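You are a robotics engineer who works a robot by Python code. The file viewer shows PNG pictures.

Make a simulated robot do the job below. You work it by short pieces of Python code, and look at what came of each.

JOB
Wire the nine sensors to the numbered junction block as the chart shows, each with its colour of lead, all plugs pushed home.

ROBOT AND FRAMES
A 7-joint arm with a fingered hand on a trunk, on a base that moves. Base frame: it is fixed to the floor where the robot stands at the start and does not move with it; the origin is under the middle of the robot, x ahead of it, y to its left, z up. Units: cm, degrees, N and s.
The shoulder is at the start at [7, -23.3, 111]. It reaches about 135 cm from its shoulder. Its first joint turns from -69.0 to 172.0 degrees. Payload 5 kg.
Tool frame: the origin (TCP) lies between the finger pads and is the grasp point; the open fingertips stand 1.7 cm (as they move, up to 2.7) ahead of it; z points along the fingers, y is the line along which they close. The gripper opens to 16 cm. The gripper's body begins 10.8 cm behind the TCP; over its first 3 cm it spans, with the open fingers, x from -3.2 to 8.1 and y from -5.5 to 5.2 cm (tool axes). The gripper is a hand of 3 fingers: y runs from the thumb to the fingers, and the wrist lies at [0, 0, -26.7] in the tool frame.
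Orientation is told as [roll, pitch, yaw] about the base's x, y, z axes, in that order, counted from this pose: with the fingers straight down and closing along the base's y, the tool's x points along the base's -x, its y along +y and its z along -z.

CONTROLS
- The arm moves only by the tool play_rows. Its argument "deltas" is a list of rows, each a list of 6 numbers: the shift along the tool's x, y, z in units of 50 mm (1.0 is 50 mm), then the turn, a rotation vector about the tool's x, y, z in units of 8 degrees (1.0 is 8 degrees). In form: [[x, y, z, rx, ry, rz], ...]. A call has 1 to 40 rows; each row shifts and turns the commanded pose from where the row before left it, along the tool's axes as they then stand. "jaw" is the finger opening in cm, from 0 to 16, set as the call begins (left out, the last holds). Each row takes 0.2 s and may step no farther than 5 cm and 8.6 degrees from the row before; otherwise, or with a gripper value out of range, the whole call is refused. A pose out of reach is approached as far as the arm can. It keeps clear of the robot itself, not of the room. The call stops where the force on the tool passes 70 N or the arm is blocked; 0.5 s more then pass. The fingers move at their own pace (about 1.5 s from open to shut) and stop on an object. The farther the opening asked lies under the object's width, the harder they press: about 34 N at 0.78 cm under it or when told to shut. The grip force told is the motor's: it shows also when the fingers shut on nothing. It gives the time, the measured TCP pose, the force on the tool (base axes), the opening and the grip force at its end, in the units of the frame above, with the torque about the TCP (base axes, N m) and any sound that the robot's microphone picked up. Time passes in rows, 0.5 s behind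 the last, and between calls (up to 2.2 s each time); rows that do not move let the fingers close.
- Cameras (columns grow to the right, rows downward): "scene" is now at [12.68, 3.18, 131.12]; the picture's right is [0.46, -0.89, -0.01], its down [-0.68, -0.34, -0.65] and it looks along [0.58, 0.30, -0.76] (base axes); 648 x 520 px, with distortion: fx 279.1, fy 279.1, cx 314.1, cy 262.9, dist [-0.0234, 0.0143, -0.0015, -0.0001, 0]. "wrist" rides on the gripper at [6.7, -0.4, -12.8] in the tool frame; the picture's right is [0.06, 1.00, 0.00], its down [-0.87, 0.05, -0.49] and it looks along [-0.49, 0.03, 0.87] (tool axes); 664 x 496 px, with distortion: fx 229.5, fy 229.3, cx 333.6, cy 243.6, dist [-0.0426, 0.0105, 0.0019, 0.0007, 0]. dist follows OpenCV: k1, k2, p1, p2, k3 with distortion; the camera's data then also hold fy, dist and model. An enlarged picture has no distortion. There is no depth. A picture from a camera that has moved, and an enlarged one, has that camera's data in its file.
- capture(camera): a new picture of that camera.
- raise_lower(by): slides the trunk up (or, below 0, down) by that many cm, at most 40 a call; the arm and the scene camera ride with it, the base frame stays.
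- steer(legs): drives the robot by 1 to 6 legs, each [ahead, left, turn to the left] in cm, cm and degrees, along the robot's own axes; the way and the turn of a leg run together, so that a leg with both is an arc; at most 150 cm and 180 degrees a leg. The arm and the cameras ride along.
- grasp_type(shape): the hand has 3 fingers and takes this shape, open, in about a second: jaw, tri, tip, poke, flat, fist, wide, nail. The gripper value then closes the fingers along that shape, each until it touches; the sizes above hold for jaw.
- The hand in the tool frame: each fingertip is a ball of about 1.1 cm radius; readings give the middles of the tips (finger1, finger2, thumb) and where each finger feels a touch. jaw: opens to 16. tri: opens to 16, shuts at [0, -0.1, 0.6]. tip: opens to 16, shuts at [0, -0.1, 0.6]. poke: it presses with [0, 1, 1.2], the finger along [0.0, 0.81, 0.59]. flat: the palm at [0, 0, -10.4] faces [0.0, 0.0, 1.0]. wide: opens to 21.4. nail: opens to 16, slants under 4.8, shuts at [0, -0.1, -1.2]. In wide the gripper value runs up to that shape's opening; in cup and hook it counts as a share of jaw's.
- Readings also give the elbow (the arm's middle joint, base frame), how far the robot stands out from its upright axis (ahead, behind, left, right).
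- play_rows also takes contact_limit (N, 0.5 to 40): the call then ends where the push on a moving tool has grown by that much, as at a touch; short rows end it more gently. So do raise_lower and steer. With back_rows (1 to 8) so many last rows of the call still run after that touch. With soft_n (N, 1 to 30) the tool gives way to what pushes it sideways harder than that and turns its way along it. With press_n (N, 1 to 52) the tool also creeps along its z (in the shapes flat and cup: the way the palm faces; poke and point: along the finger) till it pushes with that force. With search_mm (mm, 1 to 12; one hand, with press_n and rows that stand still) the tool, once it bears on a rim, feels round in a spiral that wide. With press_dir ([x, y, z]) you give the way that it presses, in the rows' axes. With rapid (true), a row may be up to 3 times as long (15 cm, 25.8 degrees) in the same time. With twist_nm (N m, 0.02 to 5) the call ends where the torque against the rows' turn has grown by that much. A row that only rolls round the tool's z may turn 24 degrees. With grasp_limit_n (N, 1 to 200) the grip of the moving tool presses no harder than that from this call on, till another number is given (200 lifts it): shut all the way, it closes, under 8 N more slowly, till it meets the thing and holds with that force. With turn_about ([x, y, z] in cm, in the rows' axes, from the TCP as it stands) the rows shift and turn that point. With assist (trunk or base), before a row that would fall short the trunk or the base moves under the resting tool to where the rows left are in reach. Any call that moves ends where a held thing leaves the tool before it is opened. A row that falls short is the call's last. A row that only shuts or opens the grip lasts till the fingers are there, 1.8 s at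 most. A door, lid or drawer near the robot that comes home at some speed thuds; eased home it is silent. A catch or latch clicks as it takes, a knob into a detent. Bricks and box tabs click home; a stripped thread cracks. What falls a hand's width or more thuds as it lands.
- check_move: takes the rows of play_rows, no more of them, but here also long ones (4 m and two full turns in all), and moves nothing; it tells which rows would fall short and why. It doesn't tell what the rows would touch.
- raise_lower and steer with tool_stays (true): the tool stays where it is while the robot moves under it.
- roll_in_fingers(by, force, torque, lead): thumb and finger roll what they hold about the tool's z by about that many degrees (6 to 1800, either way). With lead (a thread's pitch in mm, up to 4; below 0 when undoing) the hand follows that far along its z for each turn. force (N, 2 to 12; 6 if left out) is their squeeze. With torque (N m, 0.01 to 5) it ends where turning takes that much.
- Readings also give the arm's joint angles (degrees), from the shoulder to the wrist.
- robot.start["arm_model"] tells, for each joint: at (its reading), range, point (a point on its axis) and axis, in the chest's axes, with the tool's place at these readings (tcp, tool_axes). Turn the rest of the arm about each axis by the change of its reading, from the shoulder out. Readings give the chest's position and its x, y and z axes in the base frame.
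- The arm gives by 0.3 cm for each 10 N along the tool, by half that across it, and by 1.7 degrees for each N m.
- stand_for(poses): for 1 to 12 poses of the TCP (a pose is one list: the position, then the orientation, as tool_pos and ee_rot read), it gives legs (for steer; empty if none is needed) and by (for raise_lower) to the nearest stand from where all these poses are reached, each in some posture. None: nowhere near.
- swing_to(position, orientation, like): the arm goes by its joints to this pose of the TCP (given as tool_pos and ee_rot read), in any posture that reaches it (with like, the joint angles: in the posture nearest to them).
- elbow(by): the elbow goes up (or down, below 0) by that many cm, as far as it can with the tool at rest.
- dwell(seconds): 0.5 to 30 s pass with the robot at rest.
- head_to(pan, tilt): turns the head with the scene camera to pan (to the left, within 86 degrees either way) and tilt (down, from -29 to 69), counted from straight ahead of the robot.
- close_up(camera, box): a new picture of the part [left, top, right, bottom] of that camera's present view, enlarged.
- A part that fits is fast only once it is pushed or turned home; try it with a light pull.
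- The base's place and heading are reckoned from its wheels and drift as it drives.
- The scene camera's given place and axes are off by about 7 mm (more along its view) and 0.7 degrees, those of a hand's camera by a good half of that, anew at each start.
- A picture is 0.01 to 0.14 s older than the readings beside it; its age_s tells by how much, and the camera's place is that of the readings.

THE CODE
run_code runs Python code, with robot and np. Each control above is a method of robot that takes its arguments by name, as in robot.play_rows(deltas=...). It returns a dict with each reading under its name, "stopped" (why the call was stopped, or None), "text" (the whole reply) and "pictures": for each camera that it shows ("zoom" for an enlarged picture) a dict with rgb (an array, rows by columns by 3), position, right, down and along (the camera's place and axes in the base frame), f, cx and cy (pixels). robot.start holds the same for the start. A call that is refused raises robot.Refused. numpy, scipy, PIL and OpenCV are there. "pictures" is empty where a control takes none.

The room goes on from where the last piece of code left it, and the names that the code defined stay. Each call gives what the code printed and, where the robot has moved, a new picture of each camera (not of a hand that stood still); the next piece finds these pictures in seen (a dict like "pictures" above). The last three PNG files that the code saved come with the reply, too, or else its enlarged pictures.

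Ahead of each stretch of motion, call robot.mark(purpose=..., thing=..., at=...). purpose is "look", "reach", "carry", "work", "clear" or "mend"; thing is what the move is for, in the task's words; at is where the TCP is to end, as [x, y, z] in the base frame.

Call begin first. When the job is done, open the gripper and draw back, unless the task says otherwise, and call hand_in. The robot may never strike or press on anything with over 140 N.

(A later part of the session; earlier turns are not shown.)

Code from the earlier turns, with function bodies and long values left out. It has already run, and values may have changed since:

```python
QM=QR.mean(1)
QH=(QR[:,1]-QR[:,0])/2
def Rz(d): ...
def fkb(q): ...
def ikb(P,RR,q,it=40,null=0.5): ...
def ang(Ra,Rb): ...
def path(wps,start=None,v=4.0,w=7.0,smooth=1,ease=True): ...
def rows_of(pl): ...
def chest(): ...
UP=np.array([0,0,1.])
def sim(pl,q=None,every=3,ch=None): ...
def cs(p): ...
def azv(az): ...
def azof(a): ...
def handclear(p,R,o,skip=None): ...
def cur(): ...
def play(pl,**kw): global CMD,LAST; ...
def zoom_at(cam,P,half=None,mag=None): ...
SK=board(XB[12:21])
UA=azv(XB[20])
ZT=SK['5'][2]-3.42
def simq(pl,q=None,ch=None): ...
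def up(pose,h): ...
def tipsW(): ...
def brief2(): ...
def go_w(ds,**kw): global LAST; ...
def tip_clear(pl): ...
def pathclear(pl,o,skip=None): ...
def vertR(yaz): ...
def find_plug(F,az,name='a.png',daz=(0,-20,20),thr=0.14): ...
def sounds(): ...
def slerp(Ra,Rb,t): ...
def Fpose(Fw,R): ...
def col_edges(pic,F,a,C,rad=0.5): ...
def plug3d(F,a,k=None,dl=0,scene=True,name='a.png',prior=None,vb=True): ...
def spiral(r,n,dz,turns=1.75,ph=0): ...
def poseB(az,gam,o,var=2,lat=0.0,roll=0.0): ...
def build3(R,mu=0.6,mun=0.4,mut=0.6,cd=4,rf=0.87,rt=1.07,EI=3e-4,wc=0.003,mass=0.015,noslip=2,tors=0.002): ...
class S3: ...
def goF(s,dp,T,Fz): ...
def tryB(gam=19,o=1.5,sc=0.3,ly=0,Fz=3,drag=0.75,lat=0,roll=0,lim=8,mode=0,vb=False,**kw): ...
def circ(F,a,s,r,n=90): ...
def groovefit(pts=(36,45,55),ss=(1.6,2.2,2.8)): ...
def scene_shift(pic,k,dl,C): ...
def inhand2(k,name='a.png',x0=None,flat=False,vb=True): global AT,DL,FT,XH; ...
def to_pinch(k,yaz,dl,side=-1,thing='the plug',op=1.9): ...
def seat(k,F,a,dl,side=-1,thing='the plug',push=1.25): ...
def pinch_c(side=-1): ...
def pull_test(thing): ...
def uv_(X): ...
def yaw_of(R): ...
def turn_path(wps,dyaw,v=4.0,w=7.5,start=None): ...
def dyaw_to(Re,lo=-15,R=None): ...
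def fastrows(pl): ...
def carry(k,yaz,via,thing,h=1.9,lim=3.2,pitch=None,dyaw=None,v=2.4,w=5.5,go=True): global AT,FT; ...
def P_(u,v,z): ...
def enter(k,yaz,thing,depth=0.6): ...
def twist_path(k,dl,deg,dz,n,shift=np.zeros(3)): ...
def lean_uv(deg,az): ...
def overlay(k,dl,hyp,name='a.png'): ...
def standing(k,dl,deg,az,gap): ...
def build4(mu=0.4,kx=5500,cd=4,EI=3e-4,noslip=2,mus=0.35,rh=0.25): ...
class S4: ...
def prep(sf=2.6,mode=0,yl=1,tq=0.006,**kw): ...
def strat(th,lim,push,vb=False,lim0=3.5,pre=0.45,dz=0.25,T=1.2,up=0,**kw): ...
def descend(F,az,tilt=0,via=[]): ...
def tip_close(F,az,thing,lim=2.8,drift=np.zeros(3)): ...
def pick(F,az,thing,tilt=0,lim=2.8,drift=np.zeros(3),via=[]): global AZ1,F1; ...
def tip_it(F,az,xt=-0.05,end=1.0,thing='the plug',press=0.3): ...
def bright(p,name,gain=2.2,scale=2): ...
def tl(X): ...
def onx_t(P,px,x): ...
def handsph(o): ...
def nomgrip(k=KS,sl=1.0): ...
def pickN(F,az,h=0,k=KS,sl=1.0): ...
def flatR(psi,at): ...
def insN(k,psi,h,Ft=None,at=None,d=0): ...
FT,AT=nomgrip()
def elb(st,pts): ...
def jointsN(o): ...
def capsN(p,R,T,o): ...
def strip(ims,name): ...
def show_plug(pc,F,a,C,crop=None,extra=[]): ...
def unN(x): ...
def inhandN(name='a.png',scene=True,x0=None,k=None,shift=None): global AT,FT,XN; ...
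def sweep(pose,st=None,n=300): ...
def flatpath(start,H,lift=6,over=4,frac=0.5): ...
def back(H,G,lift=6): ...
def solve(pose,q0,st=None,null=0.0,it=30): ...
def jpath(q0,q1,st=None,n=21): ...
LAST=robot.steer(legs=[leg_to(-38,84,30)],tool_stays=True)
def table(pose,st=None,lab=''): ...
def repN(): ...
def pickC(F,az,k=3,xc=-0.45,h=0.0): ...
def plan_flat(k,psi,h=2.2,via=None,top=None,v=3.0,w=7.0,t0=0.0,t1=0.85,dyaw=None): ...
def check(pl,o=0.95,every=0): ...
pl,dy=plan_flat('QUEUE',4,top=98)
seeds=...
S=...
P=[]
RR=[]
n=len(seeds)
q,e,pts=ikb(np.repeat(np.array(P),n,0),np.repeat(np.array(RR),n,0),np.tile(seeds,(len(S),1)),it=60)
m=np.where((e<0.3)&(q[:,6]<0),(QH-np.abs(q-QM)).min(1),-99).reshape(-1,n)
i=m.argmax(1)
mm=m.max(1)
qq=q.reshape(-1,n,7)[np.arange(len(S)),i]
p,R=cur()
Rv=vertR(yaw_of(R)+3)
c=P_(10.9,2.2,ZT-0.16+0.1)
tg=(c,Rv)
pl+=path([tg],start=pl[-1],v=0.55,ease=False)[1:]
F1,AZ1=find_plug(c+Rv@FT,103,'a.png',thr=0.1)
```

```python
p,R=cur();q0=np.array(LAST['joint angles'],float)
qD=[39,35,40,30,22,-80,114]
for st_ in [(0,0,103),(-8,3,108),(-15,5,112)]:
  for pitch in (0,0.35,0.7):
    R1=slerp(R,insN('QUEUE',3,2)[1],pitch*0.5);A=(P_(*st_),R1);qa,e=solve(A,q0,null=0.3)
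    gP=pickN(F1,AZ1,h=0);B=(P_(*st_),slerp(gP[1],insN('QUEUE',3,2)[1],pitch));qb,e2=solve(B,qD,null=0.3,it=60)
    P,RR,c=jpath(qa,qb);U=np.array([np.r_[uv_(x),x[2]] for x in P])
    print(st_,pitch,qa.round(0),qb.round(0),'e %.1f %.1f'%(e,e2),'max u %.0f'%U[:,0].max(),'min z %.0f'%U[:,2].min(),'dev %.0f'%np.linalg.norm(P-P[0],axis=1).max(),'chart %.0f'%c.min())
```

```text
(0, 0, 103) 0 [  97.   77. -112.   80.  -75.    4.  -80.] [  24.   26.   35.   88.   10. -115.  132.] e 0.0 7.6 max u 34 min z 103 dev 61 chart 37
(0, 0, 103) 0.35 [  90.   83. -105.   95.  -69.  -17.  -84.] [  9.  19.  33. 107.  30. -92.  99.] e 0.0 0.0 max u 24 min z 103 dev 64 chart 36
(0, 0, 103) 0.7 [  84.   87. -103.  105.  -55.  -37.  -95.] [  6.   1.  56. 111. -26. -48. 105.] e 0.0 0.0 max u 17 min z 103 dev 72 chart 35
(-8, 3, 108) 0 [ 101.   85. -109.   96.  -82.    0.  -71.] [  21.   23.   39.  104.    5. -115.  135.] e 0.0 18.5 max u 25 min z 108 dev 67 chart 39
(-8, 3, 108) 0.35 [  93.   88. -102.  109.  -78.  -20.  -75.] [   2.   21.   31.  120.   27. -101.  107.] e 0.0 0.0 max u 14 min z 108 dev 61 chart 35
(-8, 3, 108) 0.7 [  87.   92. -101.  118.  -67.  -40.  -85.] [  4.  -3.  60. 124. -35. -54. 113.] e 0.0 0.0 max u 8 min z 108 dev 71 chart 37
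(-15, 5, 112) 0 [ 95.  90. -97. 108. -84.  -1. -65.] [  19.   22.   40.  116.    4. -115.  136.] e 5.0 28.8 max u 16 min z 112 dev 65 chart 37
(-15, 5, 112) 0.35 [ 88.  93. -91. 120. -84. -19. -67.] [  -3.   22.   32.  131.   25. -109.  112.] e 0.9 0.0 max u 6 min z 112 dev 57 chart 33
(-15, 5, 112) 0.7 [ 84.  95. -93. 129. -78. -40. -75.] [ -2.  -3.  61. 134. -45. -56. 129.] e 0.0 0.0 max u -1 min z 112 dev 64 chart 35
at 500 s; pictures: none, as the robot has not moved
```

```python
p,R=cur();Rf=slerp(vertR(285),flatR(15,np.array([-1.,0,0])),0.85);Pf=P_(1,3,104)
def unwind(sg,n=20):
    pl=[(p,R)]
    for t in np.linspace(0,1,n+1)[1:]:
        s_=t*t*(3-2*t)*0.35+t*0.65;u=np.clip((s_-0.0)/0.45,0,1);u=u*u*(3-2*u);r_=np.clip((s_-0.08)/0.92,0,1)
        pos=p+(Pf-p)*u+UP*3*np.sin(np.pi*u)
        pl.append((pos,slerp(R,Rf,r_)@Rz(sg*360*r_)))
    return pl
for sg in (1,-1):
    pl=unwind(sg);print(sg,max(ang(a[1],b[1]) for a,b in zip(pl[:-1],pl[1:])),pathclear(pl,2.0));r=robot.check_move(deltas=rows_of(pl));print(r['text'].split('\n')[0]);sim(pl,every=3)
```

```text
1 19.30616607882148 {'table': 9.39, 'wall': -0.61, 'sens': 4.68, 'block': 12.19, 'chart': 23.36, 'plugs': 5.27}
every row is in reach
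0 [67.4 50.  93.2] [  83.   63. -110.   57.  -67.   11.  -86.] e0.0 elb [ 29.  40. 145.] ([44.4, 40.8, 44.0, 42.9], 6.9)
3 [65.9 50.  96.6] [  86.   68. -107.   67.  -68.    4.  -70.] e0.0 elb [ 27.  36. 147.] ([44.5, 40.8, 43.8, 41.8], 9.0)
6 [ 61.5  49.9 102.9] [  87.   79. -101.   90.  -67.  -15.  -13.] e0.0 elb [ 20.  27. 148.] ([45.6, 40.9, 42.9, 39.1], 15.7)
9 [ 58.3  49.9 104. ] [ 82.  87. -99. 105. -55. -32.  42.] e0.0 elb [ 14.  22. 148.] ([47.9, 39.8, 40.7, 37.1], 21.5)
12 [ 58.3  49.9 104. ] [  74.   92. -102.  111.  -26.  -42.   83.] e0.0 elb [  9.  19. 149.] ([50.6, 36.1, 36.8, 35.6], 23.9)
15 [ 58.3  49.9 104. ] [  66.   94. -108.  112.   12.  -41.  116.] e0.0 elb [  8.  18. 149.] ([51.7, 31.1, 31.1, 33.3], 25.6)
18 [ 58.3  49.9 104. ] [  59.   92. -111.  108.   37.  -31.  151.] e0.0 elb [  9.  19. 148.] ([50.2, 27.7, 27.7, 30.3], 26.4)
20 [ 58.3  49.9 104. ] [  54.   91. -111.  105.   46.  -25.  172.] e0.3 elb [ 10.  20. 147.] ([49.0, 25.8, 25.8, 28.4], 26.6)
-1 27.822401395129788 {'table': 9.39, 'wall': -0.61, 'sens': 4.68, 'block': 11.82, 'chart': 23.36, 'plugs': 5.6}
would fall short: row 7, 8, 9, 10, 11, 12, 13, 14, 20 (row 7: joint 3, 7 at its end (1 is at the shoulder); short by 0.5 cm and 9.0 degrees; another posture of the arm reaches the last pose; with assist the robot looks for a place from which the rows are in reach)
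0 [67.4 50.  93.2] [  83.   63. -110.   57.  -67.   11.  -86.] e0.0 elb [ 29.  40. 145.] ([44.4, 40.8, 44.0, 42.9], 6.9)
3 [65.9 50.  96.6] [  89.   67. -112.   67.  -66.    5.  -99.] e0.0 elb [ 27.  36. 148.] ([45.3, 41.3, 43.8, 41.8], 9.0)
6 [ 61.5  49.9 102.9] [  99.   78. -116.   90.  -64.  -13. -161.] e0.0 elb [ 20.  28. 150.] ([47.3, 42.0, 42.9, 39.1], 15.7)
9 [ 58.3  49.9 104. ] [ 115.   86. -135.  105.  -52.  -31. -172.] e35.4 elb [ 14.  23. 150.] ([49.1, 40.5, 40.8, 37.1], 21.5)
12 [ 58.3  49.9 104. ] [ 113.   93. -141.  112.  -22.  -49. -172.] e87.9 elb [  9.  19. 147.] ([49.4, 35.8, 36.8, 35.8], 23.9)
15 [ 58.3  49.9 104. ] [  98.   96. -137.  112.   10.  -41.  -77.] e0.0 elb [  6.  17. 147.] ([51.2, 31.0, 31.1, 33.3], 25.6)
18 [ 58.3  49.9 104. ] [  76.   92. -127.  108.   36.  -31. -151.] e0.0 elb [  8.  19. 147.] ([50.2, 27.8, 27.8, 30.3], 26.4)
20 [ 58.3  49.9 104. ] [  66.   91. -122.  105.   46.  -25. -172.] e8.1 elb [ 10.  20. 147.] ([49.0, 25.8, 25.8, 28.4], 26.6)
at 500 s; pictures: scene, wrist
```

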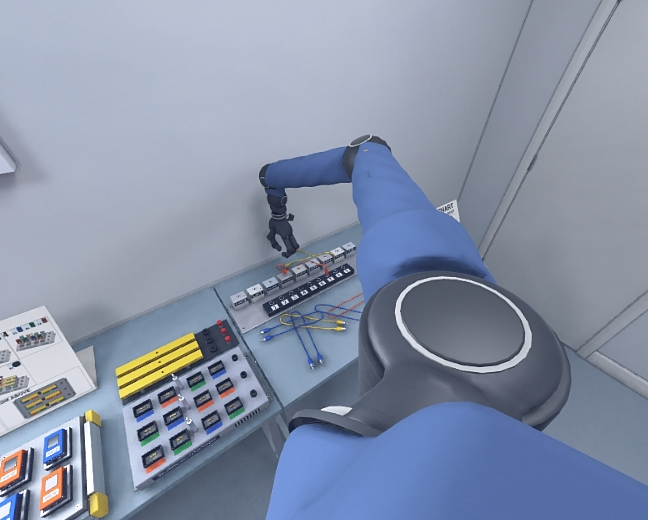

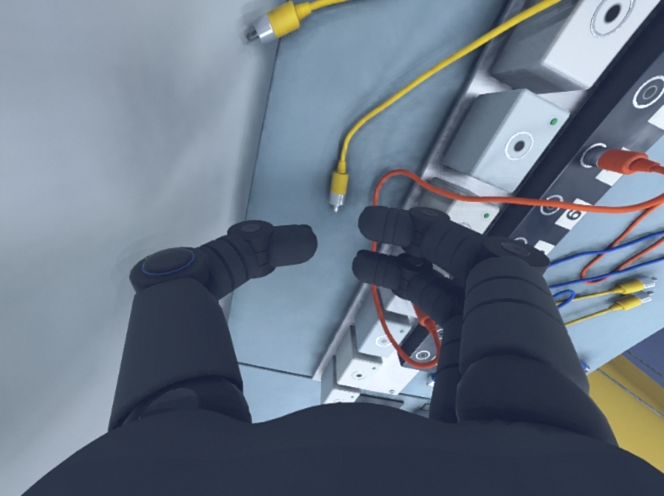

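```python
Pf=P_(1,2,105);pl=unwind(1,22)[:20];print(pathclear(pl,2.0))
robot.mark(purpose='mend',thing='unwind the wrist and lower the elbow, so the hand can go flat',at=list(map(float,pl[-1][0])))
play(pl,rapid=True);table(cur(),lab='now')
LAST=robot.elbow(by=-40);brief2();print(LAST['joint angles'],LAST['elbow'],LAST['text'][-300:])
```

```text
{'table': 9.39, 'wall': -0.61, 'sens': 4.68, 'block': 12.85, 'chart': 25.52, 'plugs': 5.47}
t 504.8 stop None pos [ 58.38  48.92 105.2 ] err [-0.05  0.03  0.2 ] ang 0.3 F [0.2, 0.6, 0.0] open 2.0 grip 0.1 q [70.2, 94.9, -117.8, 110.6, 29.5, -33.4, 141.5] elb [6.16, 18.03, 148.66]
    torque: [0.0, 0.02, 0.0] | fingertips: [[1.52, 2.26, -1.19], [-1.57, 2.09, -1.07], [-0.01, -2.29, -1.37]] | joints allow a turn about the tool's z of: [30.0, -310.0]
now 20:24/27/z153 40:29/28/z148 60:15/28/z135 80:29/29/z122 100:33/29/z111 120:34/29/z103 140:34/29/z98 160:35/29/z95 180:30/29/z95 200:16/30/z98 220:11/30/z101
t 507.0 None h [23.97 21.5  20.42] p [ 58.37  48.94 105.16] F [0.4, -0.5, -0.2] op 2.0 0.1 tips [[1.52, 2.26, -1.19], [-1.57, 2.09, -1.07], [-0.01, -2.29, -1.37]] touch None
[100.0, 97.4, -143.9, 110.6, 26.1, -32.4, 139.0] [3.67, 17.18, 145.94] he arm can: row 1
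trunk travel left (down, up): [-88.9, 5.1]
robot x, y, heading: [-38.31, 84.36, 30.2]
stands out: [66.9, 28.0, 28.0, 88.3]
chest position: [-37.41, 83.74, 149.78]
chest axes: [[0.8655, 0.5009, -0.0016], [-0.5009, 0.8655, 0.0067], [0.0047, -0.005, 1.0]]
head pan, tilt: [-58.2, 40.9]
at 507 s; pictures: scene, wrist
```

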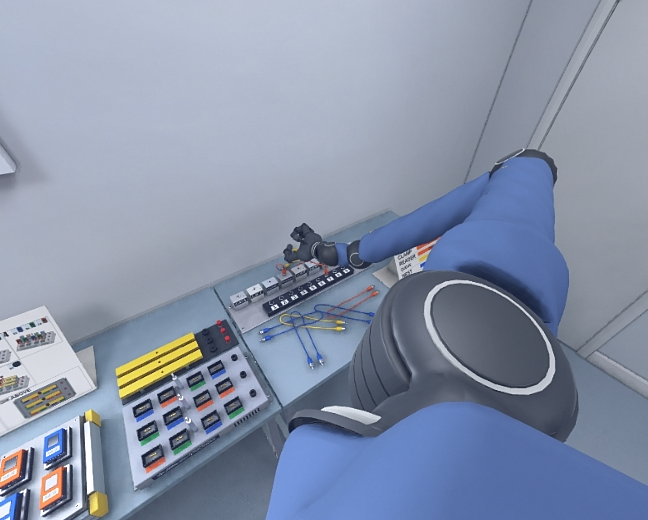

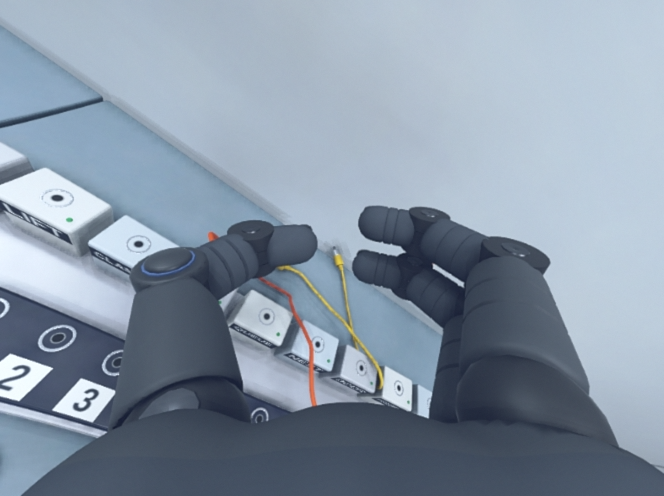

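```python
def selfmotion(pose,q,st=None,zend=105,step=3.0):
    if st is None: cp,ca=chest()
    else: ca=Rz(st[2]);cp=np.array([st[0],st[1],110.9+st[3]])+ca@[0.8,-0.8,0]
    P=(ca.T@(pose[0]-cp))[None];Rr=(ca.T@pose[1])[None];q=np.array(q,float)[None];log=[];prev=None
    for i in range(150):
        p_,R_,pts,axs=fkb(q);J=np.concatenate([np.cross(axs,p_[:,None]-pts)/30.,axs],2).transpose(0,2,1)[0];nv=np.linalg.svd(J)[2][-1]
        dz=fkb(q+nv*0.1)[2][0,3,2]-pts[0,3,2]
        nv=nv*(-np.sign(dz) if prev is None else np.sign(nv@prev));prev=nv
        q,e,pts=ikb(P,Rr,q+nv*step,it=3,null=0);z=(pts[0,3]@ca.T+cp)[2];m=(QH-np.abs(q[0]-QM));log.append((z,m.min(),int(m.argmin())+1,q[0].copy(),e[0]))
        if m.min()<0.5 or z<zend or (len(log)>8 and z>log[-2][0]): break
    return log
p,R=cur()
for u,v,z,fr,yw in [(8,2,103,0.5,250),(10,2,103,0.6,250),(10,4,102,0.4,230),(10,6,103,0.7,260),(10,10,103,0.55,250),(9,2,101,0.35,225)]:
    Rg=slerp(vertR(yw),flatR(yw-270,np.array([-1.,0,0])),fr);pl=path([(P_(u,v,z),Rg)]);q,s_=simq(pl);L=selfmotion(pl[-1],q)
    print((u,v,z,fr,yw),s_,'| down to z %.0f margin min %.0f'%(L[-1][0],min(l[1] for l in L)),L[-1][2],L[-1][3].round(0),robot.check_move(deltas=rows_of(pl))['text'].split('\n')[0][:60])
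```

```text
(8, 2, 103, 0.5, 250) err 31.9 margin 0(j7) chart 28.3 wall 15.9 q [ 53.  82. -72.  99. -47. -48. 172.] | down to z 143 margin min 0 7 [ 46.  81. -64.  99. -47. -48. 172.] would fall short: row 5, 6, 7, 8, 9, 10 (row 5: joint 3, 7 a
(10, 2, 103, 0.6, 250) err 24.5 margin 0(j7) chart 28.3 wall 14.9 q [ 27.  79. -47. 100. -32. -57. 172.] | down to z 136 margin min 0 7 [ 15.  77. -32. 100. -31. -59. 172.] every row is in reach
(10, 4, 102, 0.4, 230) err 31.9 margin 0(j7) chart 28.3 wall 11.4 q [ 16.  32.  19.  92. -31. -93. 166.] | down to z 106 margin min 8 6 [ 14.  33.  15.  93. -10. -93. 150.] every row is in reach
(10, 6, 103, 0.7, 260) err 13.1 margin 0(j7) chart 28.3 wall 16.4 q [ 41.  82. -74. 103.   2. -56. 172.] | down to z 141 margin min 0 7 [ 32.  81. -64. 103.   2. -56. 172.] every row is in reach
(10, 10, 103, 0.55, 250) err 23.1 margin 0(j7) chart 28.3 wall 14.5 q [  5.  46.   6. 102. -28. -75. 172.] | down to z 105 margin min 2 7 [  5.  35.  10. 102.   1. -76. 136.] every row is in reach
(9, 2, 101, 0.35, 225) err 35.5 margin 0(j7) chart 28.3 wall 11.5 q [ 18.  30.  24.  89. -34. -97. 168.] | down to z 105 margin min 6 6 [ 16.  31.  20.  90. -13. -97. 152.] would fall short: row 5, 6, 7, 8, 9, 10, 11, 12, 13, 14 (row
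at 507 s; pictures: scene, wrist
```

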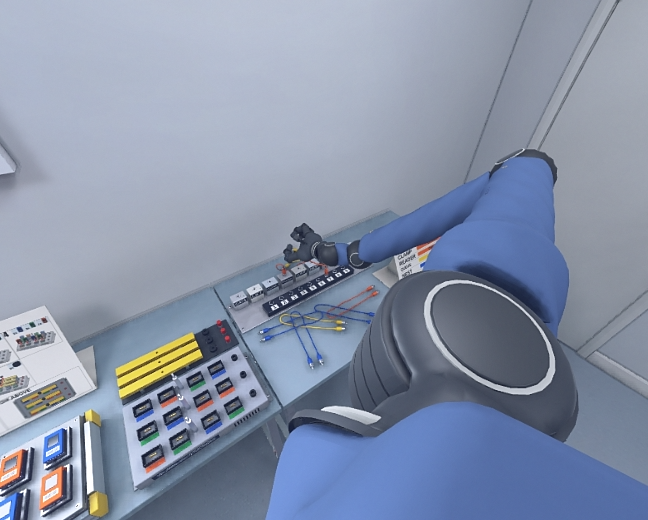

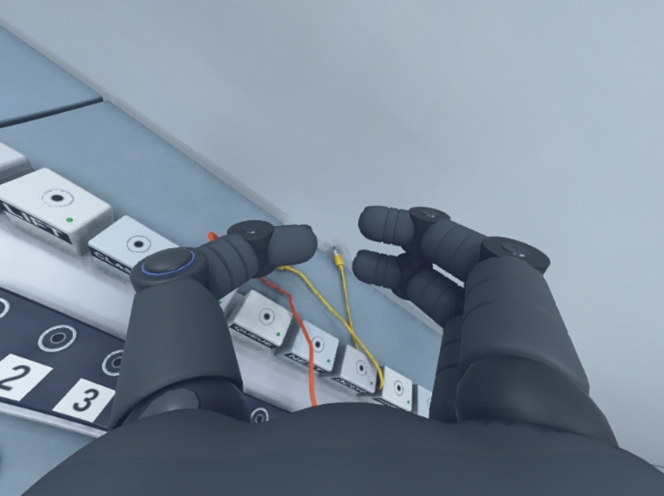

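```python
p,R=cur();print(R[:,2],azof(R[:,2]),np.degrees(np.arcsin(-R[2,2])))
def pointR(az,pit,roll=0):
    z=np.r_[np.cos(np.radians(pit))*azv(az)[:2],-np.sin(np.radians(pit))];y=azv(az-90);return np.stack([np.cross(y,z),y,z],1)@Rz(roll)
gP=pickN(F1,AZ1,h=4)
for u,v,z,az,pit,roll in [(11,6,103,0,45,-50),(11,6,103,-15,45,-50),(11,8,102,-15,50,-55),(11,8,102,-30,45,-60),(11,3,101,-20,50,-60),(11,12,103,-20,45,-50)]:
    pl=path([(P_(u,v,z),pointR(az,pit,roll))]);q,s_=simq(pl);L=selfmotion(pl[-1],q,zend=108)
    print((u,v,z,az,pit,roll),len(pl),s_,'| down to z %.0f margin min %.0f'%(L[-1][0],min(l[1] for l in L)),L[-1][3].round(0),robot.check_move(deltas=rows_of(pl))['text'].split('\n')[0][:40])
    print('     ',simq(path([gP],start=pl[-1]),q=L[-1][3])[1])
```

```text
[ 0.92  0.14 -0.36] 8.759078704438553 21.35482121739596
(11, 6, 103, 0, 45, -50) 6 err 0.0 margin 7(j3) chart 28.3 wall 13.7 q [  90.   83. -117.   98.  -27.  -33.  162.] | down to z 108 margin min 10 [  5.  39.  25.  96. -53. -59. 110.] every row is in reach
      err 0.0 margin 14(j6) chart 31.3 wall 6.8 q [  31.   25.   36.   62.   -5. -101.  144.]
(11, 6, 103, -15, 45, -50) 7 err 5.0 margin 0(j7) chart 28.3 wall 13.2 q [  78.   79. -101.   98.  -42.  -44.  172.] | down to z 145 margin min 0 [ 74.  79. -96.  97. -43. -44. 172.] every row is in reach
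      err 8.7 margin 0(j7) chart 31.5 wall 6.8 q [  32.   25.   39.   61.  -15. -101.  153.]
(11, 8, 102, -15, 50, -55) 7 err 4.3 margin 0(j7) chart 28.3 wall 12.6 q [  80.   76. -100.   95.  -48.  -39.  172.] | down to z 145 margin min 0 [ 76.  76. -96.  95. -49. -40. 172.] every row is in reach
      err 8.4 margin 0(j7) chart 31.9 wall 6.8 q [  32.   25.   39.   61.  -15. -101.  153.]
(11, 8, 102, -30, 45, -60) 8 err 9.4 margin 0(j7) chart 28.3 wall 12.2 q [ 46.  69. -55.  92. -67. -58. 172.] | down to z 132 margin min 0 [ 39.  67. -45.  92. -68. -61. 172.] every row is in reach
      err 2.3 margin 0(j7) chart 32.9 wall 6.8 q [  31.   25.   38.   61.  -11. -101.  149.]
(11, 3, 101, -20, 50, -60) 8 err 2.9 margin 0(j7) chart 28.3 wall 12.3 q [  81.   77. -103.   93.  -48.  -39.  172.] | down to z 146 margin min 0 [ 78.  77. -99.  93. -48. -39. 172.] every row is in reach
      err 8.3 margin 0(j7) chart 31.6 wall 6.8 q [  32.   25.   39.   61.  -16. -101.  154.]
(11, 12, 103, -20, 45, -50) 7 err 9.1 margin 0(j7) chart 28.3 wall 12.9 q [ 54.  72. -67.  97. -58. -54. 172.] | down to z 137 margin min 0 [ 47.  71. -57.  97. -59. -55. 172.] every row is in reach
      err 4.5 margin 0(j7) chart 33.0 wall 6.8 q [  31.   25.   38.   61.  -12. -101.  150.]
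at 507 s; pictures: scene, wrist
```

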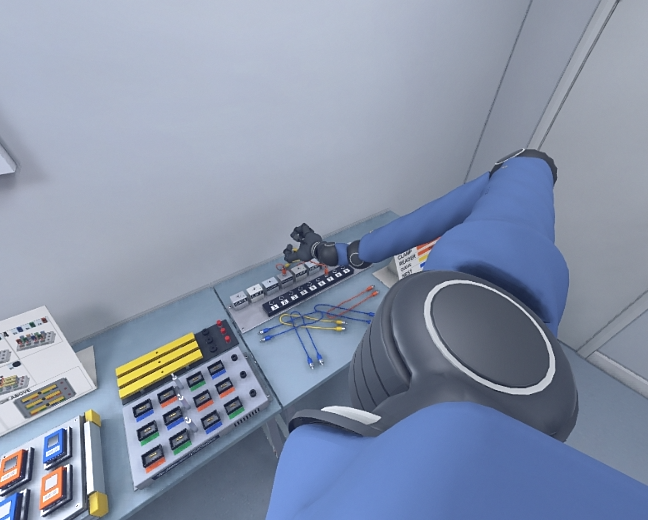

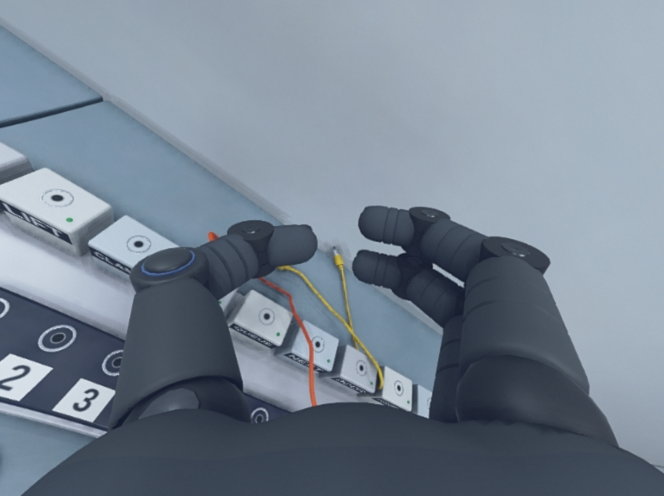

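```python
tg=(P_(11,6,103.5),pointR(0,46,-50));pl=path([tg]);print(pathclear(pl,2))
robot.mark(purpose='mend',thing='lower the elbow on the way to the yellow plug',at=list(map(float,tg[0])))
play(pl)
LAST=robot.elbow(by=-40);brief2();print(LAST['joint angles'],LAST['elbow'])
```

```text
{'table': 17.11, 'wall': 3.68, 'sens': 11.52, 'block': 14.62, 'chart': 25.67, 'plugs': 7.71}
t 509.1 stop None pos [ 67.88  54.18 103.46] err [-0.    0.12 -0.04] ang 0.3 F [0.4, -0.3, 0.1] open 2.0 grip 0.0 q [95.1, 83.1, -120.1, 99.4, -29.6, -33.0, 163.9] elb [15.95, 25.11, 148.63]
    torque: [0.02, 0.0, -0.01] | fingertips: [[1.52, 2.26, -1.19], [-1.57, 2.09, -1.07], [-0.01, -2.29, -1.37]] | joints allow a turn about the tool's z of: [10.0, -340.0]
t 515.4 None h [22.12 20.56 19.15] p [ 67.89  54.15 103.38] F [-0.5, 0.1, -0.4] op 2.0 0.1 tips [[1.52, 2.26, -1.19], [-1.57, 2.09, -1.07], [-0.01, -2.29, -1.37]] touch None
[0.7, 58.8, 8.3, 97.6, -50.0, -47.6, 133.9] [7.41, 27.81, 121.41]
at 515 s; pictures: scene, wrist
```

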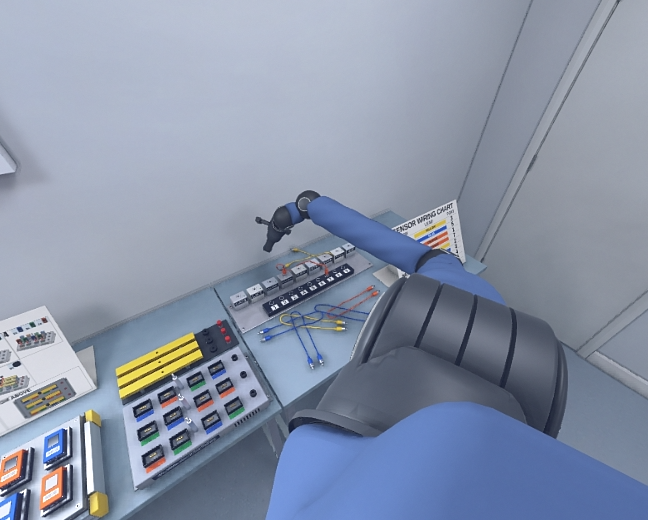

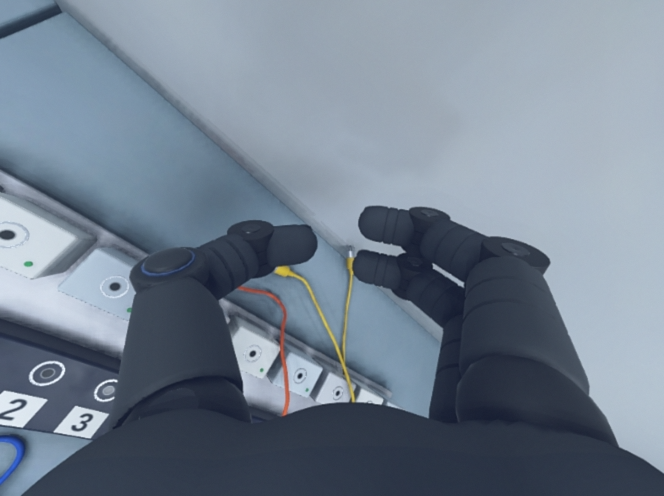

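```python
print(LAST['text'][:600])
FT,AT=nomgrip(10,0.9);gP=pickN(F1+UA*0.5,AZ1,k=10,sl=0.9)
W=[(gP[0]+UP*9,slerp(cur()[1],gP[1],0.75)),up(gP,3.2)];pl=path(W,v=3,w=7);check(pl,2.4,every=3)
HQ=insN('QUEUE',4,2.2);pl2=pl+path([gP,up(gP,4),(P_(6,1,97),slerp(gP[1],HQ[1],0.45)),(P_(1,0,98),slerp(gP[1],HQ[1],0.9)),HQ],start=pl[-1],v=4,w=8)[1:];check(pl2,1.0,every=3)
```

```text
time: 515.4
tool_pos: [67.85, 54.02, 103.34]
ee_rot: [36.4, 26.8, -121.3]
ft_force: [-0.5, 0.1, -0.4]
torque: [-0.01, -0.04, -0.02]
opening: 2.0
grip_force: 0.1
shape: nail
fingertips: [[1.52, 2.26, -1.19], [-1.57, 2.09, -1.07], [-0.01, -2.29, -1.37]]
joint angles: [0.7, 58.8, 8.3, 97.6, -50.0, -47.6, 133.9]
elbow: [7.41, 27.81, 121.41]
out of reach, approached as far as the arm can: row 1
trunk travel left (down, up): [-88.9, 5.1]
robot x, y, heading: [-38.31, 84.36, 30.2]
stands out: [79.2, 28.0, 28.0, 85.9]
chest position: [-37.42, 83.84, 149.87]
chest axes: [[0.8656, 0.5008, -0.0025], [-0.
18 rows {'table': 3.21, 'wall': -1.0, 'sens': 1.72, 'block': 10.57, 'chart': 36.09, 'plugs': 6.28} | every row is in reach
0 [ 67.9  54.2 103.4] [  1.  58.   8.  96. -50. -48. 133.] e0.0 elb [  8.  28. 121.] ([36.8, 30.1, 36.1, 40.9], 13.6)
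3 [ 67.9  53.1 101.3] [  8.  50.  12.  92. -60. -59. 145.] e0.0 elb [  9.  34. 115.] ([35.8, 30.5, 36.7, 42.1], 12.7)
6 [68.  51.8 98.8] [ 17.  36.  24.  85. -71. -76. 153.] e0.0 elb [ 11.  46. 108.] ([39.7, 32.8, 36.2, 42.9], 11.4)
9 [68.1 50.5 96.3] [ 23.  26.  34.  81. -57. -91. 144.] e0.0 elb [ 12.  55. 106.] ([46.3, 35.1, 36.0, 43.2], 10.0)
12 [68.2 49.3 93.9] [ 26.  25.  36.  75. -40. -97. 144.] e0.0 elb [ 14.  58. 106.] ([47.8, 35.9, 36.6, 42.9], 8.5)
15 [68.2 48.7 90.4] [ 29.  25.  36.  67. -23. -99. 145.] e0.0 elb [ 16.  59. 108.] ([48.2, 36.3, 37.3, 42.7], 7.2)
18 [68.2 48.7 87. ] [ 32.  25.  37.  60.  -8. -99. 146.] e0.0 elb [ 18.  59. 109.] ([48.4, 36.8, 38.0, 42.3], 6.3)
36 rows {'table': 2.19, 'wall': -0.82, 'sens': 1.45, 'block': 2.89, 'chart': 21.88, 'plugs': 1.16} | every row is in reach
0 [ 67.9  54.2 103.4] [  1.  58.   8.  96. -50. -48. 133.] e0.0 elb [  8.  28. 121.] ([36.8, 30.1, 36.1, 40.9], 13.6)
3 [ 67.9  53.1 101.3] [  8.  50.  12.  92. -60. -59. 145.] e0.0 elb [  9.  34. 115.] ([35.8, 30.5, 36.7, 42.1], 12.7)
6 [68.  51.8 98.8] [ 17.  36.  24.  85. -71. -76. 153.] e0.0 elb [ 11.  46. 108.] ([39.7, 32.8, 36.2, 42.9], 11.4)
9 [68.1 50.5 96.3] [ 23.  26.  34.  81. -57. -91. 144.] e0.0 elb [ 12.  55. 106.] ([46.3, 35.1, 36.0, 43.2], 10.0)
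12 [68.2 49.3 93.9] [ 26.  25.  36.  75. -40. -97. 144.] e0.0 elb [ 14.  58. 106.] ([47.8, 35.9, 36.6, 42.9], 8.5)
15 [68.2 48.7 90.4] [ 29.  25.  36.  67. -23. -99. 145.] e0.0 elb [ 16.  59. 108.] ([48.2, 36.3, 37.3, 42.7], 7.2)
18 [68.2 48.7 87. ] [ 32.  25.  37.  60.  -8. -99. 146.] e0.0 elb [ 18.  59. 109.] ([48.4, 36.8, 38.0, 42.3], 6.3)
21 [67.7 48.7 88.4] [ 29.  24.  35.  66.  -3. -99. 139.] e0.0 elb [ 15.  59. 107.] ([48.9, 37.5, 38.4, 41.7], 7.5)
24 [65.7 48.6 92.7] [ 18.  20.  35.  86.  -3. -90. 130.] e0.0 elb [  7.  58. 101.] ([50.3, 37.8, 37.9, 39.5], 12.6)
27 [63.6 48.5 96.5] [  9.  16.  37.  99.  -6. -74. 122.] e0.0 elb [-2. 57. 98.] ([52.7, 37.4, 37.4, 37.3], 17.7)
30 [61.5 47.8 97.4] [ -0.  12.  41. 104. -13. -50. 115.] e0.0 elb [-11.  56.  96.] ([56.6, 35.7, 35.1, 34.4], 22.3)
33 [59.4 47.1 97.8] [ -8.  12.  43. 102. -18. -23. 108.] e0.0 elb [-17.  52.  96.] ([58.4, 31.7, 31.1, 31.0], 25.9)
36 [58.6 47.1 94.3] [-11.  15.  42.  91. -21.   4.  98.] e0.0 elb [-19.  49.  97.] ([57.4, 26.7, 26.5, 26.9], 27.1)
at 515 s; pictures: scene, wrist
```

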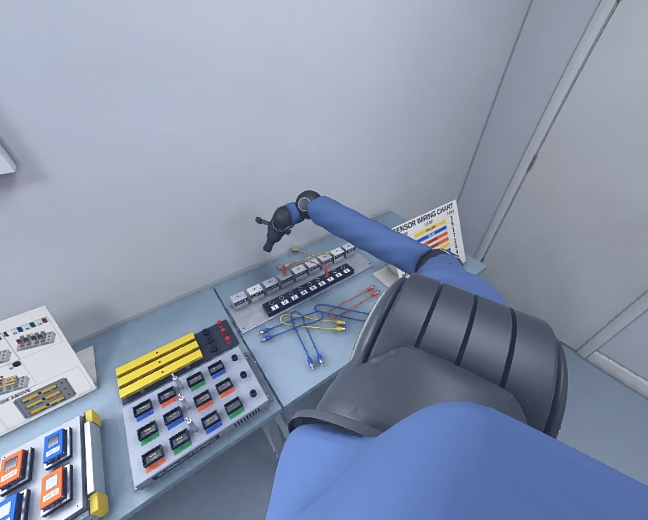

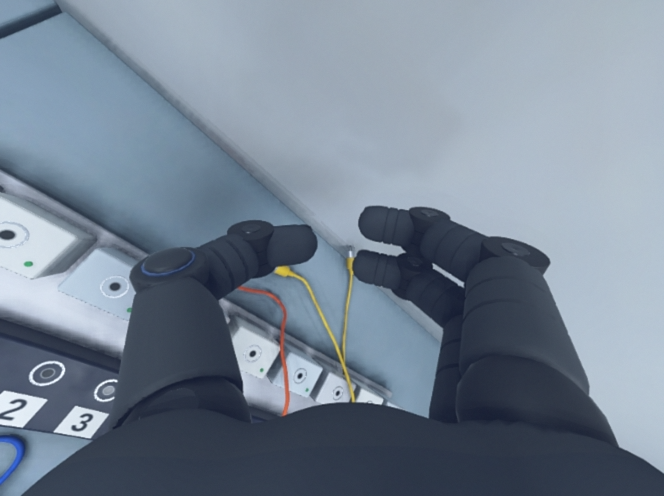

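```python
robot.mark(purpose='reach',thing='yellow lead for QUEUE, first plug',at=list(map(float,gP[0])))
play(pl,jaw=2.4)
F1,AZ1=find_plug(F1,AZ1,'a.png',daz=(0,),thr=0.1);repN()
for k in (10,12): print(handclear(*pickN(F1,AZ1,k=k,sl=0.9),2.4))
```

```text
t 519.5 stop None pos [68.17 48.71 86.89] err [-0.01 -0.01 -0.14] ang 0.2 F [0.4, 0.0, 0.1] open 2.32 grip 0.1 q [31.0, 24.6, 37.4, 61.9, -9.7, -100.3, 146.4] elb [16.99, 59.85, 108.58]
    torque: [0.01, 0.0, -0.02] | fingertips: [[1.49, 2.35, -1.05], [-1.51, 2.25, -1.13], [-0.01, -2.39, -1.28]] | joints allow a turn about the tool's z of: [110.0, -360.0]
plug [66.83 50.52 84.75] az 109.5 score 0.26 u 9.5
lateral [ 1.4   1.82 -3.01] s [4.03 1.05 1.73] h [3.94 4.01 4.18] skew 9.9
{'table': 0.01, 'wall': -0.44, 'sens': 0.03, 'block': 8.97, 'chart': 36.85, 'plugs': 6.25}
{'table': 0.01, 'wall': -0.36, 'sens': 0.09, 'block': 9.03, 'chart': 36.9, 'plugs': 6.4}
at 520 s; pictures: scene, wrist, a.png
```

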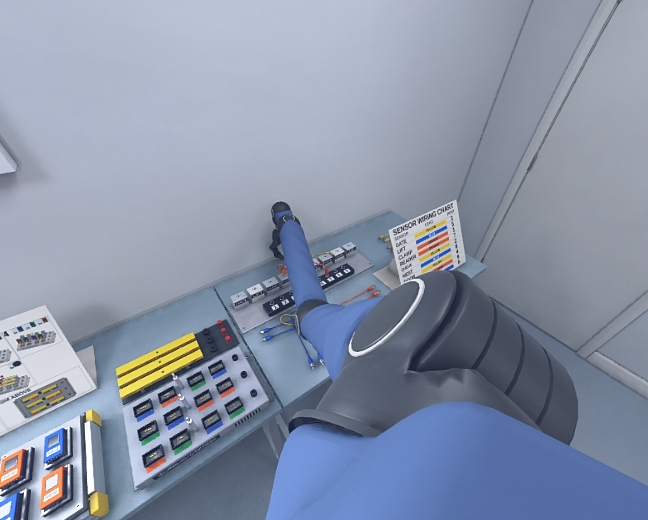

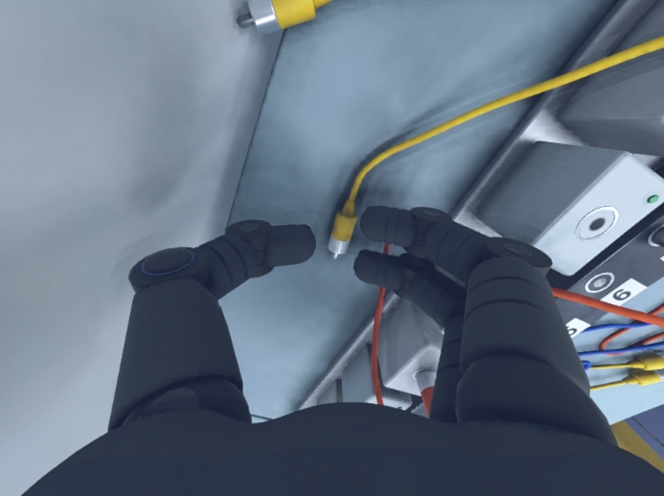

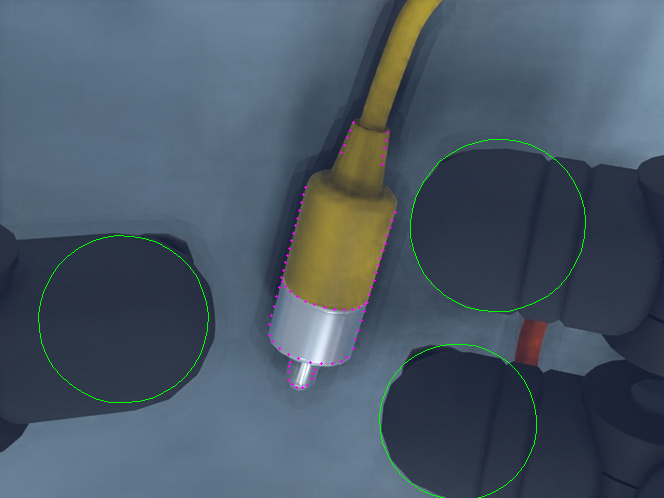

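```python
a=azv(AZ1);l=np.cross(UP,a);T=tipsW();d=l*(1.8-(T[1]-F1)@l)+a*(-(T[1]-F1)@a-0.98);dz=T[:2,2].mean()-ZT-1.1
go_w([d-UP*0.8,-UP*(dz-1.9),-UP*0.6,-UP*0.3],contact_limit=5);brief2()
assert not LAST['stopped']
go_w([-UP*0.15,-UP*0.05,0*UP],press_n=3);brief2()
go_w([0*UP]*2,jaw=0,grasp_limit_n=5,press_n=3);brief2()
F1,AZ1=find_plug(F1,AZ1,'b.png',daz=(0,),thr=0.05);repN()
robot.mark(purpose='carry',thing='yellow plug for QUEUE',at=list(map(float,cur()[0]+UP*1.5)))
go_w([0*UP]*2+[UP*0.3,UP*0.5,UP*0.8],grasp_limit_n=15);brief2()
if not LAST['stopped']: inhandN(x0=[0.95,0,-0.75,9,0],scene=False)
```

```text
t 521.6 None h [1.44 1.51 1.67] p [68.13 48.64 84.38] F [0.1, -0.4, -0.2] op 2.32 0.0 tips [[1.49, 2.35, -1.05], [-1.51, 2.25, -1.13], [-0.01, -2.39, -1.28]] touch None
t 522.7 None h [0.97 0.92 1.07] p [68.26 48.77 83.78] F [-0.7, -0.5, 1.2] op 2.35 0.1 tips [[1.49, 2.26, -1.18], [-1.5, 2.28, -1.14], [-0.01, -2.39, -1.28]] touch [[1.36, 1.75, -0.29], [-1.64, 1.84, -0.08], [0.11, -2.3, -0.1]]
t 523.6 None h [0.99 1.   1.07] p [68.26 48.74 83.79] F [-0.28, -0.13, 2.56] op 0.92 5.0 tips [[1.53, 1.4, -1.19], [-1.55, 1.42, -1.21], [0.02, -1.88, -1.27]] touch [[1.49, 0.84, -0.59], [-1.38, 0.87, -0.53], [-0.11, -0.98, -0.79]]
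plug [67.48 50.83 84.75] az 111.7 score 0.20 u 10.2
lateral [ 1.24  1.67 -1.81] s [3.92 0.88 1.99] h [0.99 1.   1.07] skew 7.7
t 525.1 None h [2.45 2.45 2.63] p [68.3  48.77 85.31] F [-0.8, -0.6, -0.2] op 0.61 15.0 tips [[1.47, 1.25, -1.13], [-1.52, 1.33, -1.14], [0.06, -1.64, -1.31]] touch [[1.6, 0.45, -0.84], [-1.39, 0.47, -0.95], [-0.07, -0.75, -1.05]]
in hand: s2 1.07 y 0.01 z -0.76 skew 8.1 pitch -0.8 shift [ 0. -0.] score 0.33 | tip [-3.27 -0.46 -0.71]
at 526 s; pictures: scene, wrist, b.png, a.png
```

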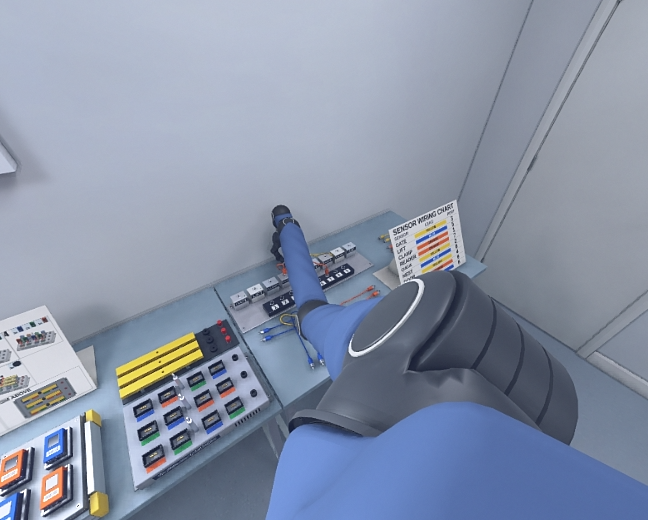

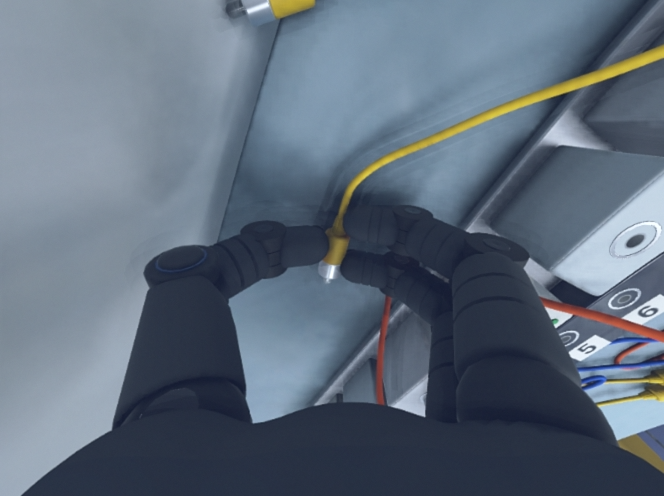

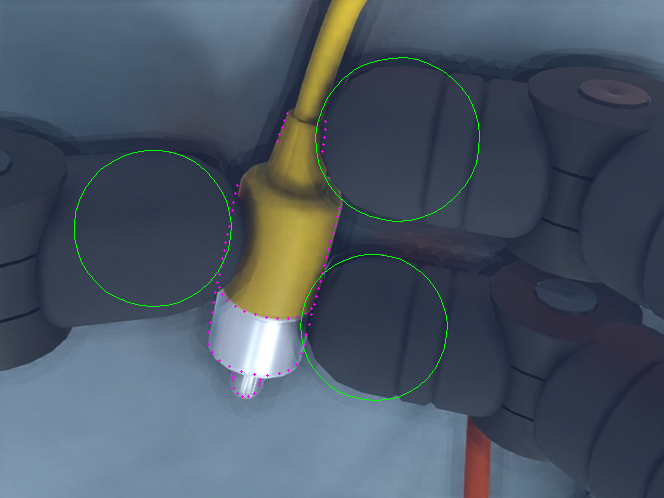

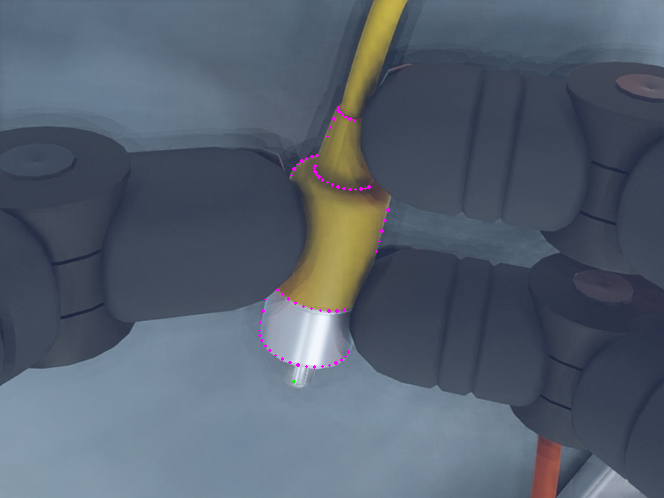

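```python
p,R=cur();F0=p+R@FT
pl,dy=plan_flat('QUEUE',4,h=2.2,via=[F0+UP*6,P_(7,2.5,97),P_(0,0,97.5)],t0=0.1,t1=0.9,w=7.5);print(dy,tip_clear(pl));ok,pc=check(pl,0.7)
assert ok and min(v for k,v in pc.items() if k!='wall')>0.2
robot.mark(purpose='carry',thing='yellow plug to QUEUE',at=list(map(float,pl[-1][0])))
play(pl);brief2()
if not LAST['stopped']: inhandN(x0=XN)
zs=cs(zoom_at('scene',[SK['QUEUE']+UP*3,SK['QUEUE']]));bright(zs,'c.png',1.3,1.5)
```

```text
71.50714564764198 1.25
19 rows {'table': 1.62, 'wall': -0.87, 'sens': 1.37, 'block': 3.38, 'chart': 21.74, 'plugs': 1.57} | every row is in reach
t 533.6 stop None pos [58.38 47.08 94.74] err [-0.04  0.15  0.19] ang 0.4 F [0.6, 0.5, -0.1] open 0.61 grip 14.5 q [-27.7, 46.8, 4.5, 92.7, 28.2, 0.6, 133.0] elb [-12.27, 24.93, 114.52]
    torque: [0.02, 0.01, 0.01] | fingertips: [[1.56, 1.25, -1.14], [-1.52, 1.33, -1.14], [0.06, -1.64, -1.31]] | touch: [[1.44, 0.52, -0.85], [-1.35, 0.48, -0.96], [-0.12, -0.69, -1.05]] | joints allow a turn about the tool's z of: [100.0, -330.0]
t 533.6 None h [12.47  9.43 10.58] p [58.4  47.07 94.73] F [0.6, 0.5, -0.1] op 0.61 14.5 tips [[1.56, 1.25, -1.14], [-1.52, 1.33, -1.14], [0.06, -1.64, -1.31]] touch [[1.44, 0.52, -0.85], [-1.35, 0.48, -0.96], [-0.12, -0.69, -1.05]]
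in hand: s2 0.98 y -0.02 z -0.75 skew 7.5 pitch -0.3 shift [0.08 0.09] score 0.51 | tip [-3.2  -0.44 -0.73]
at 534 s; pictures: scene, wrist, a.png, c.png
```

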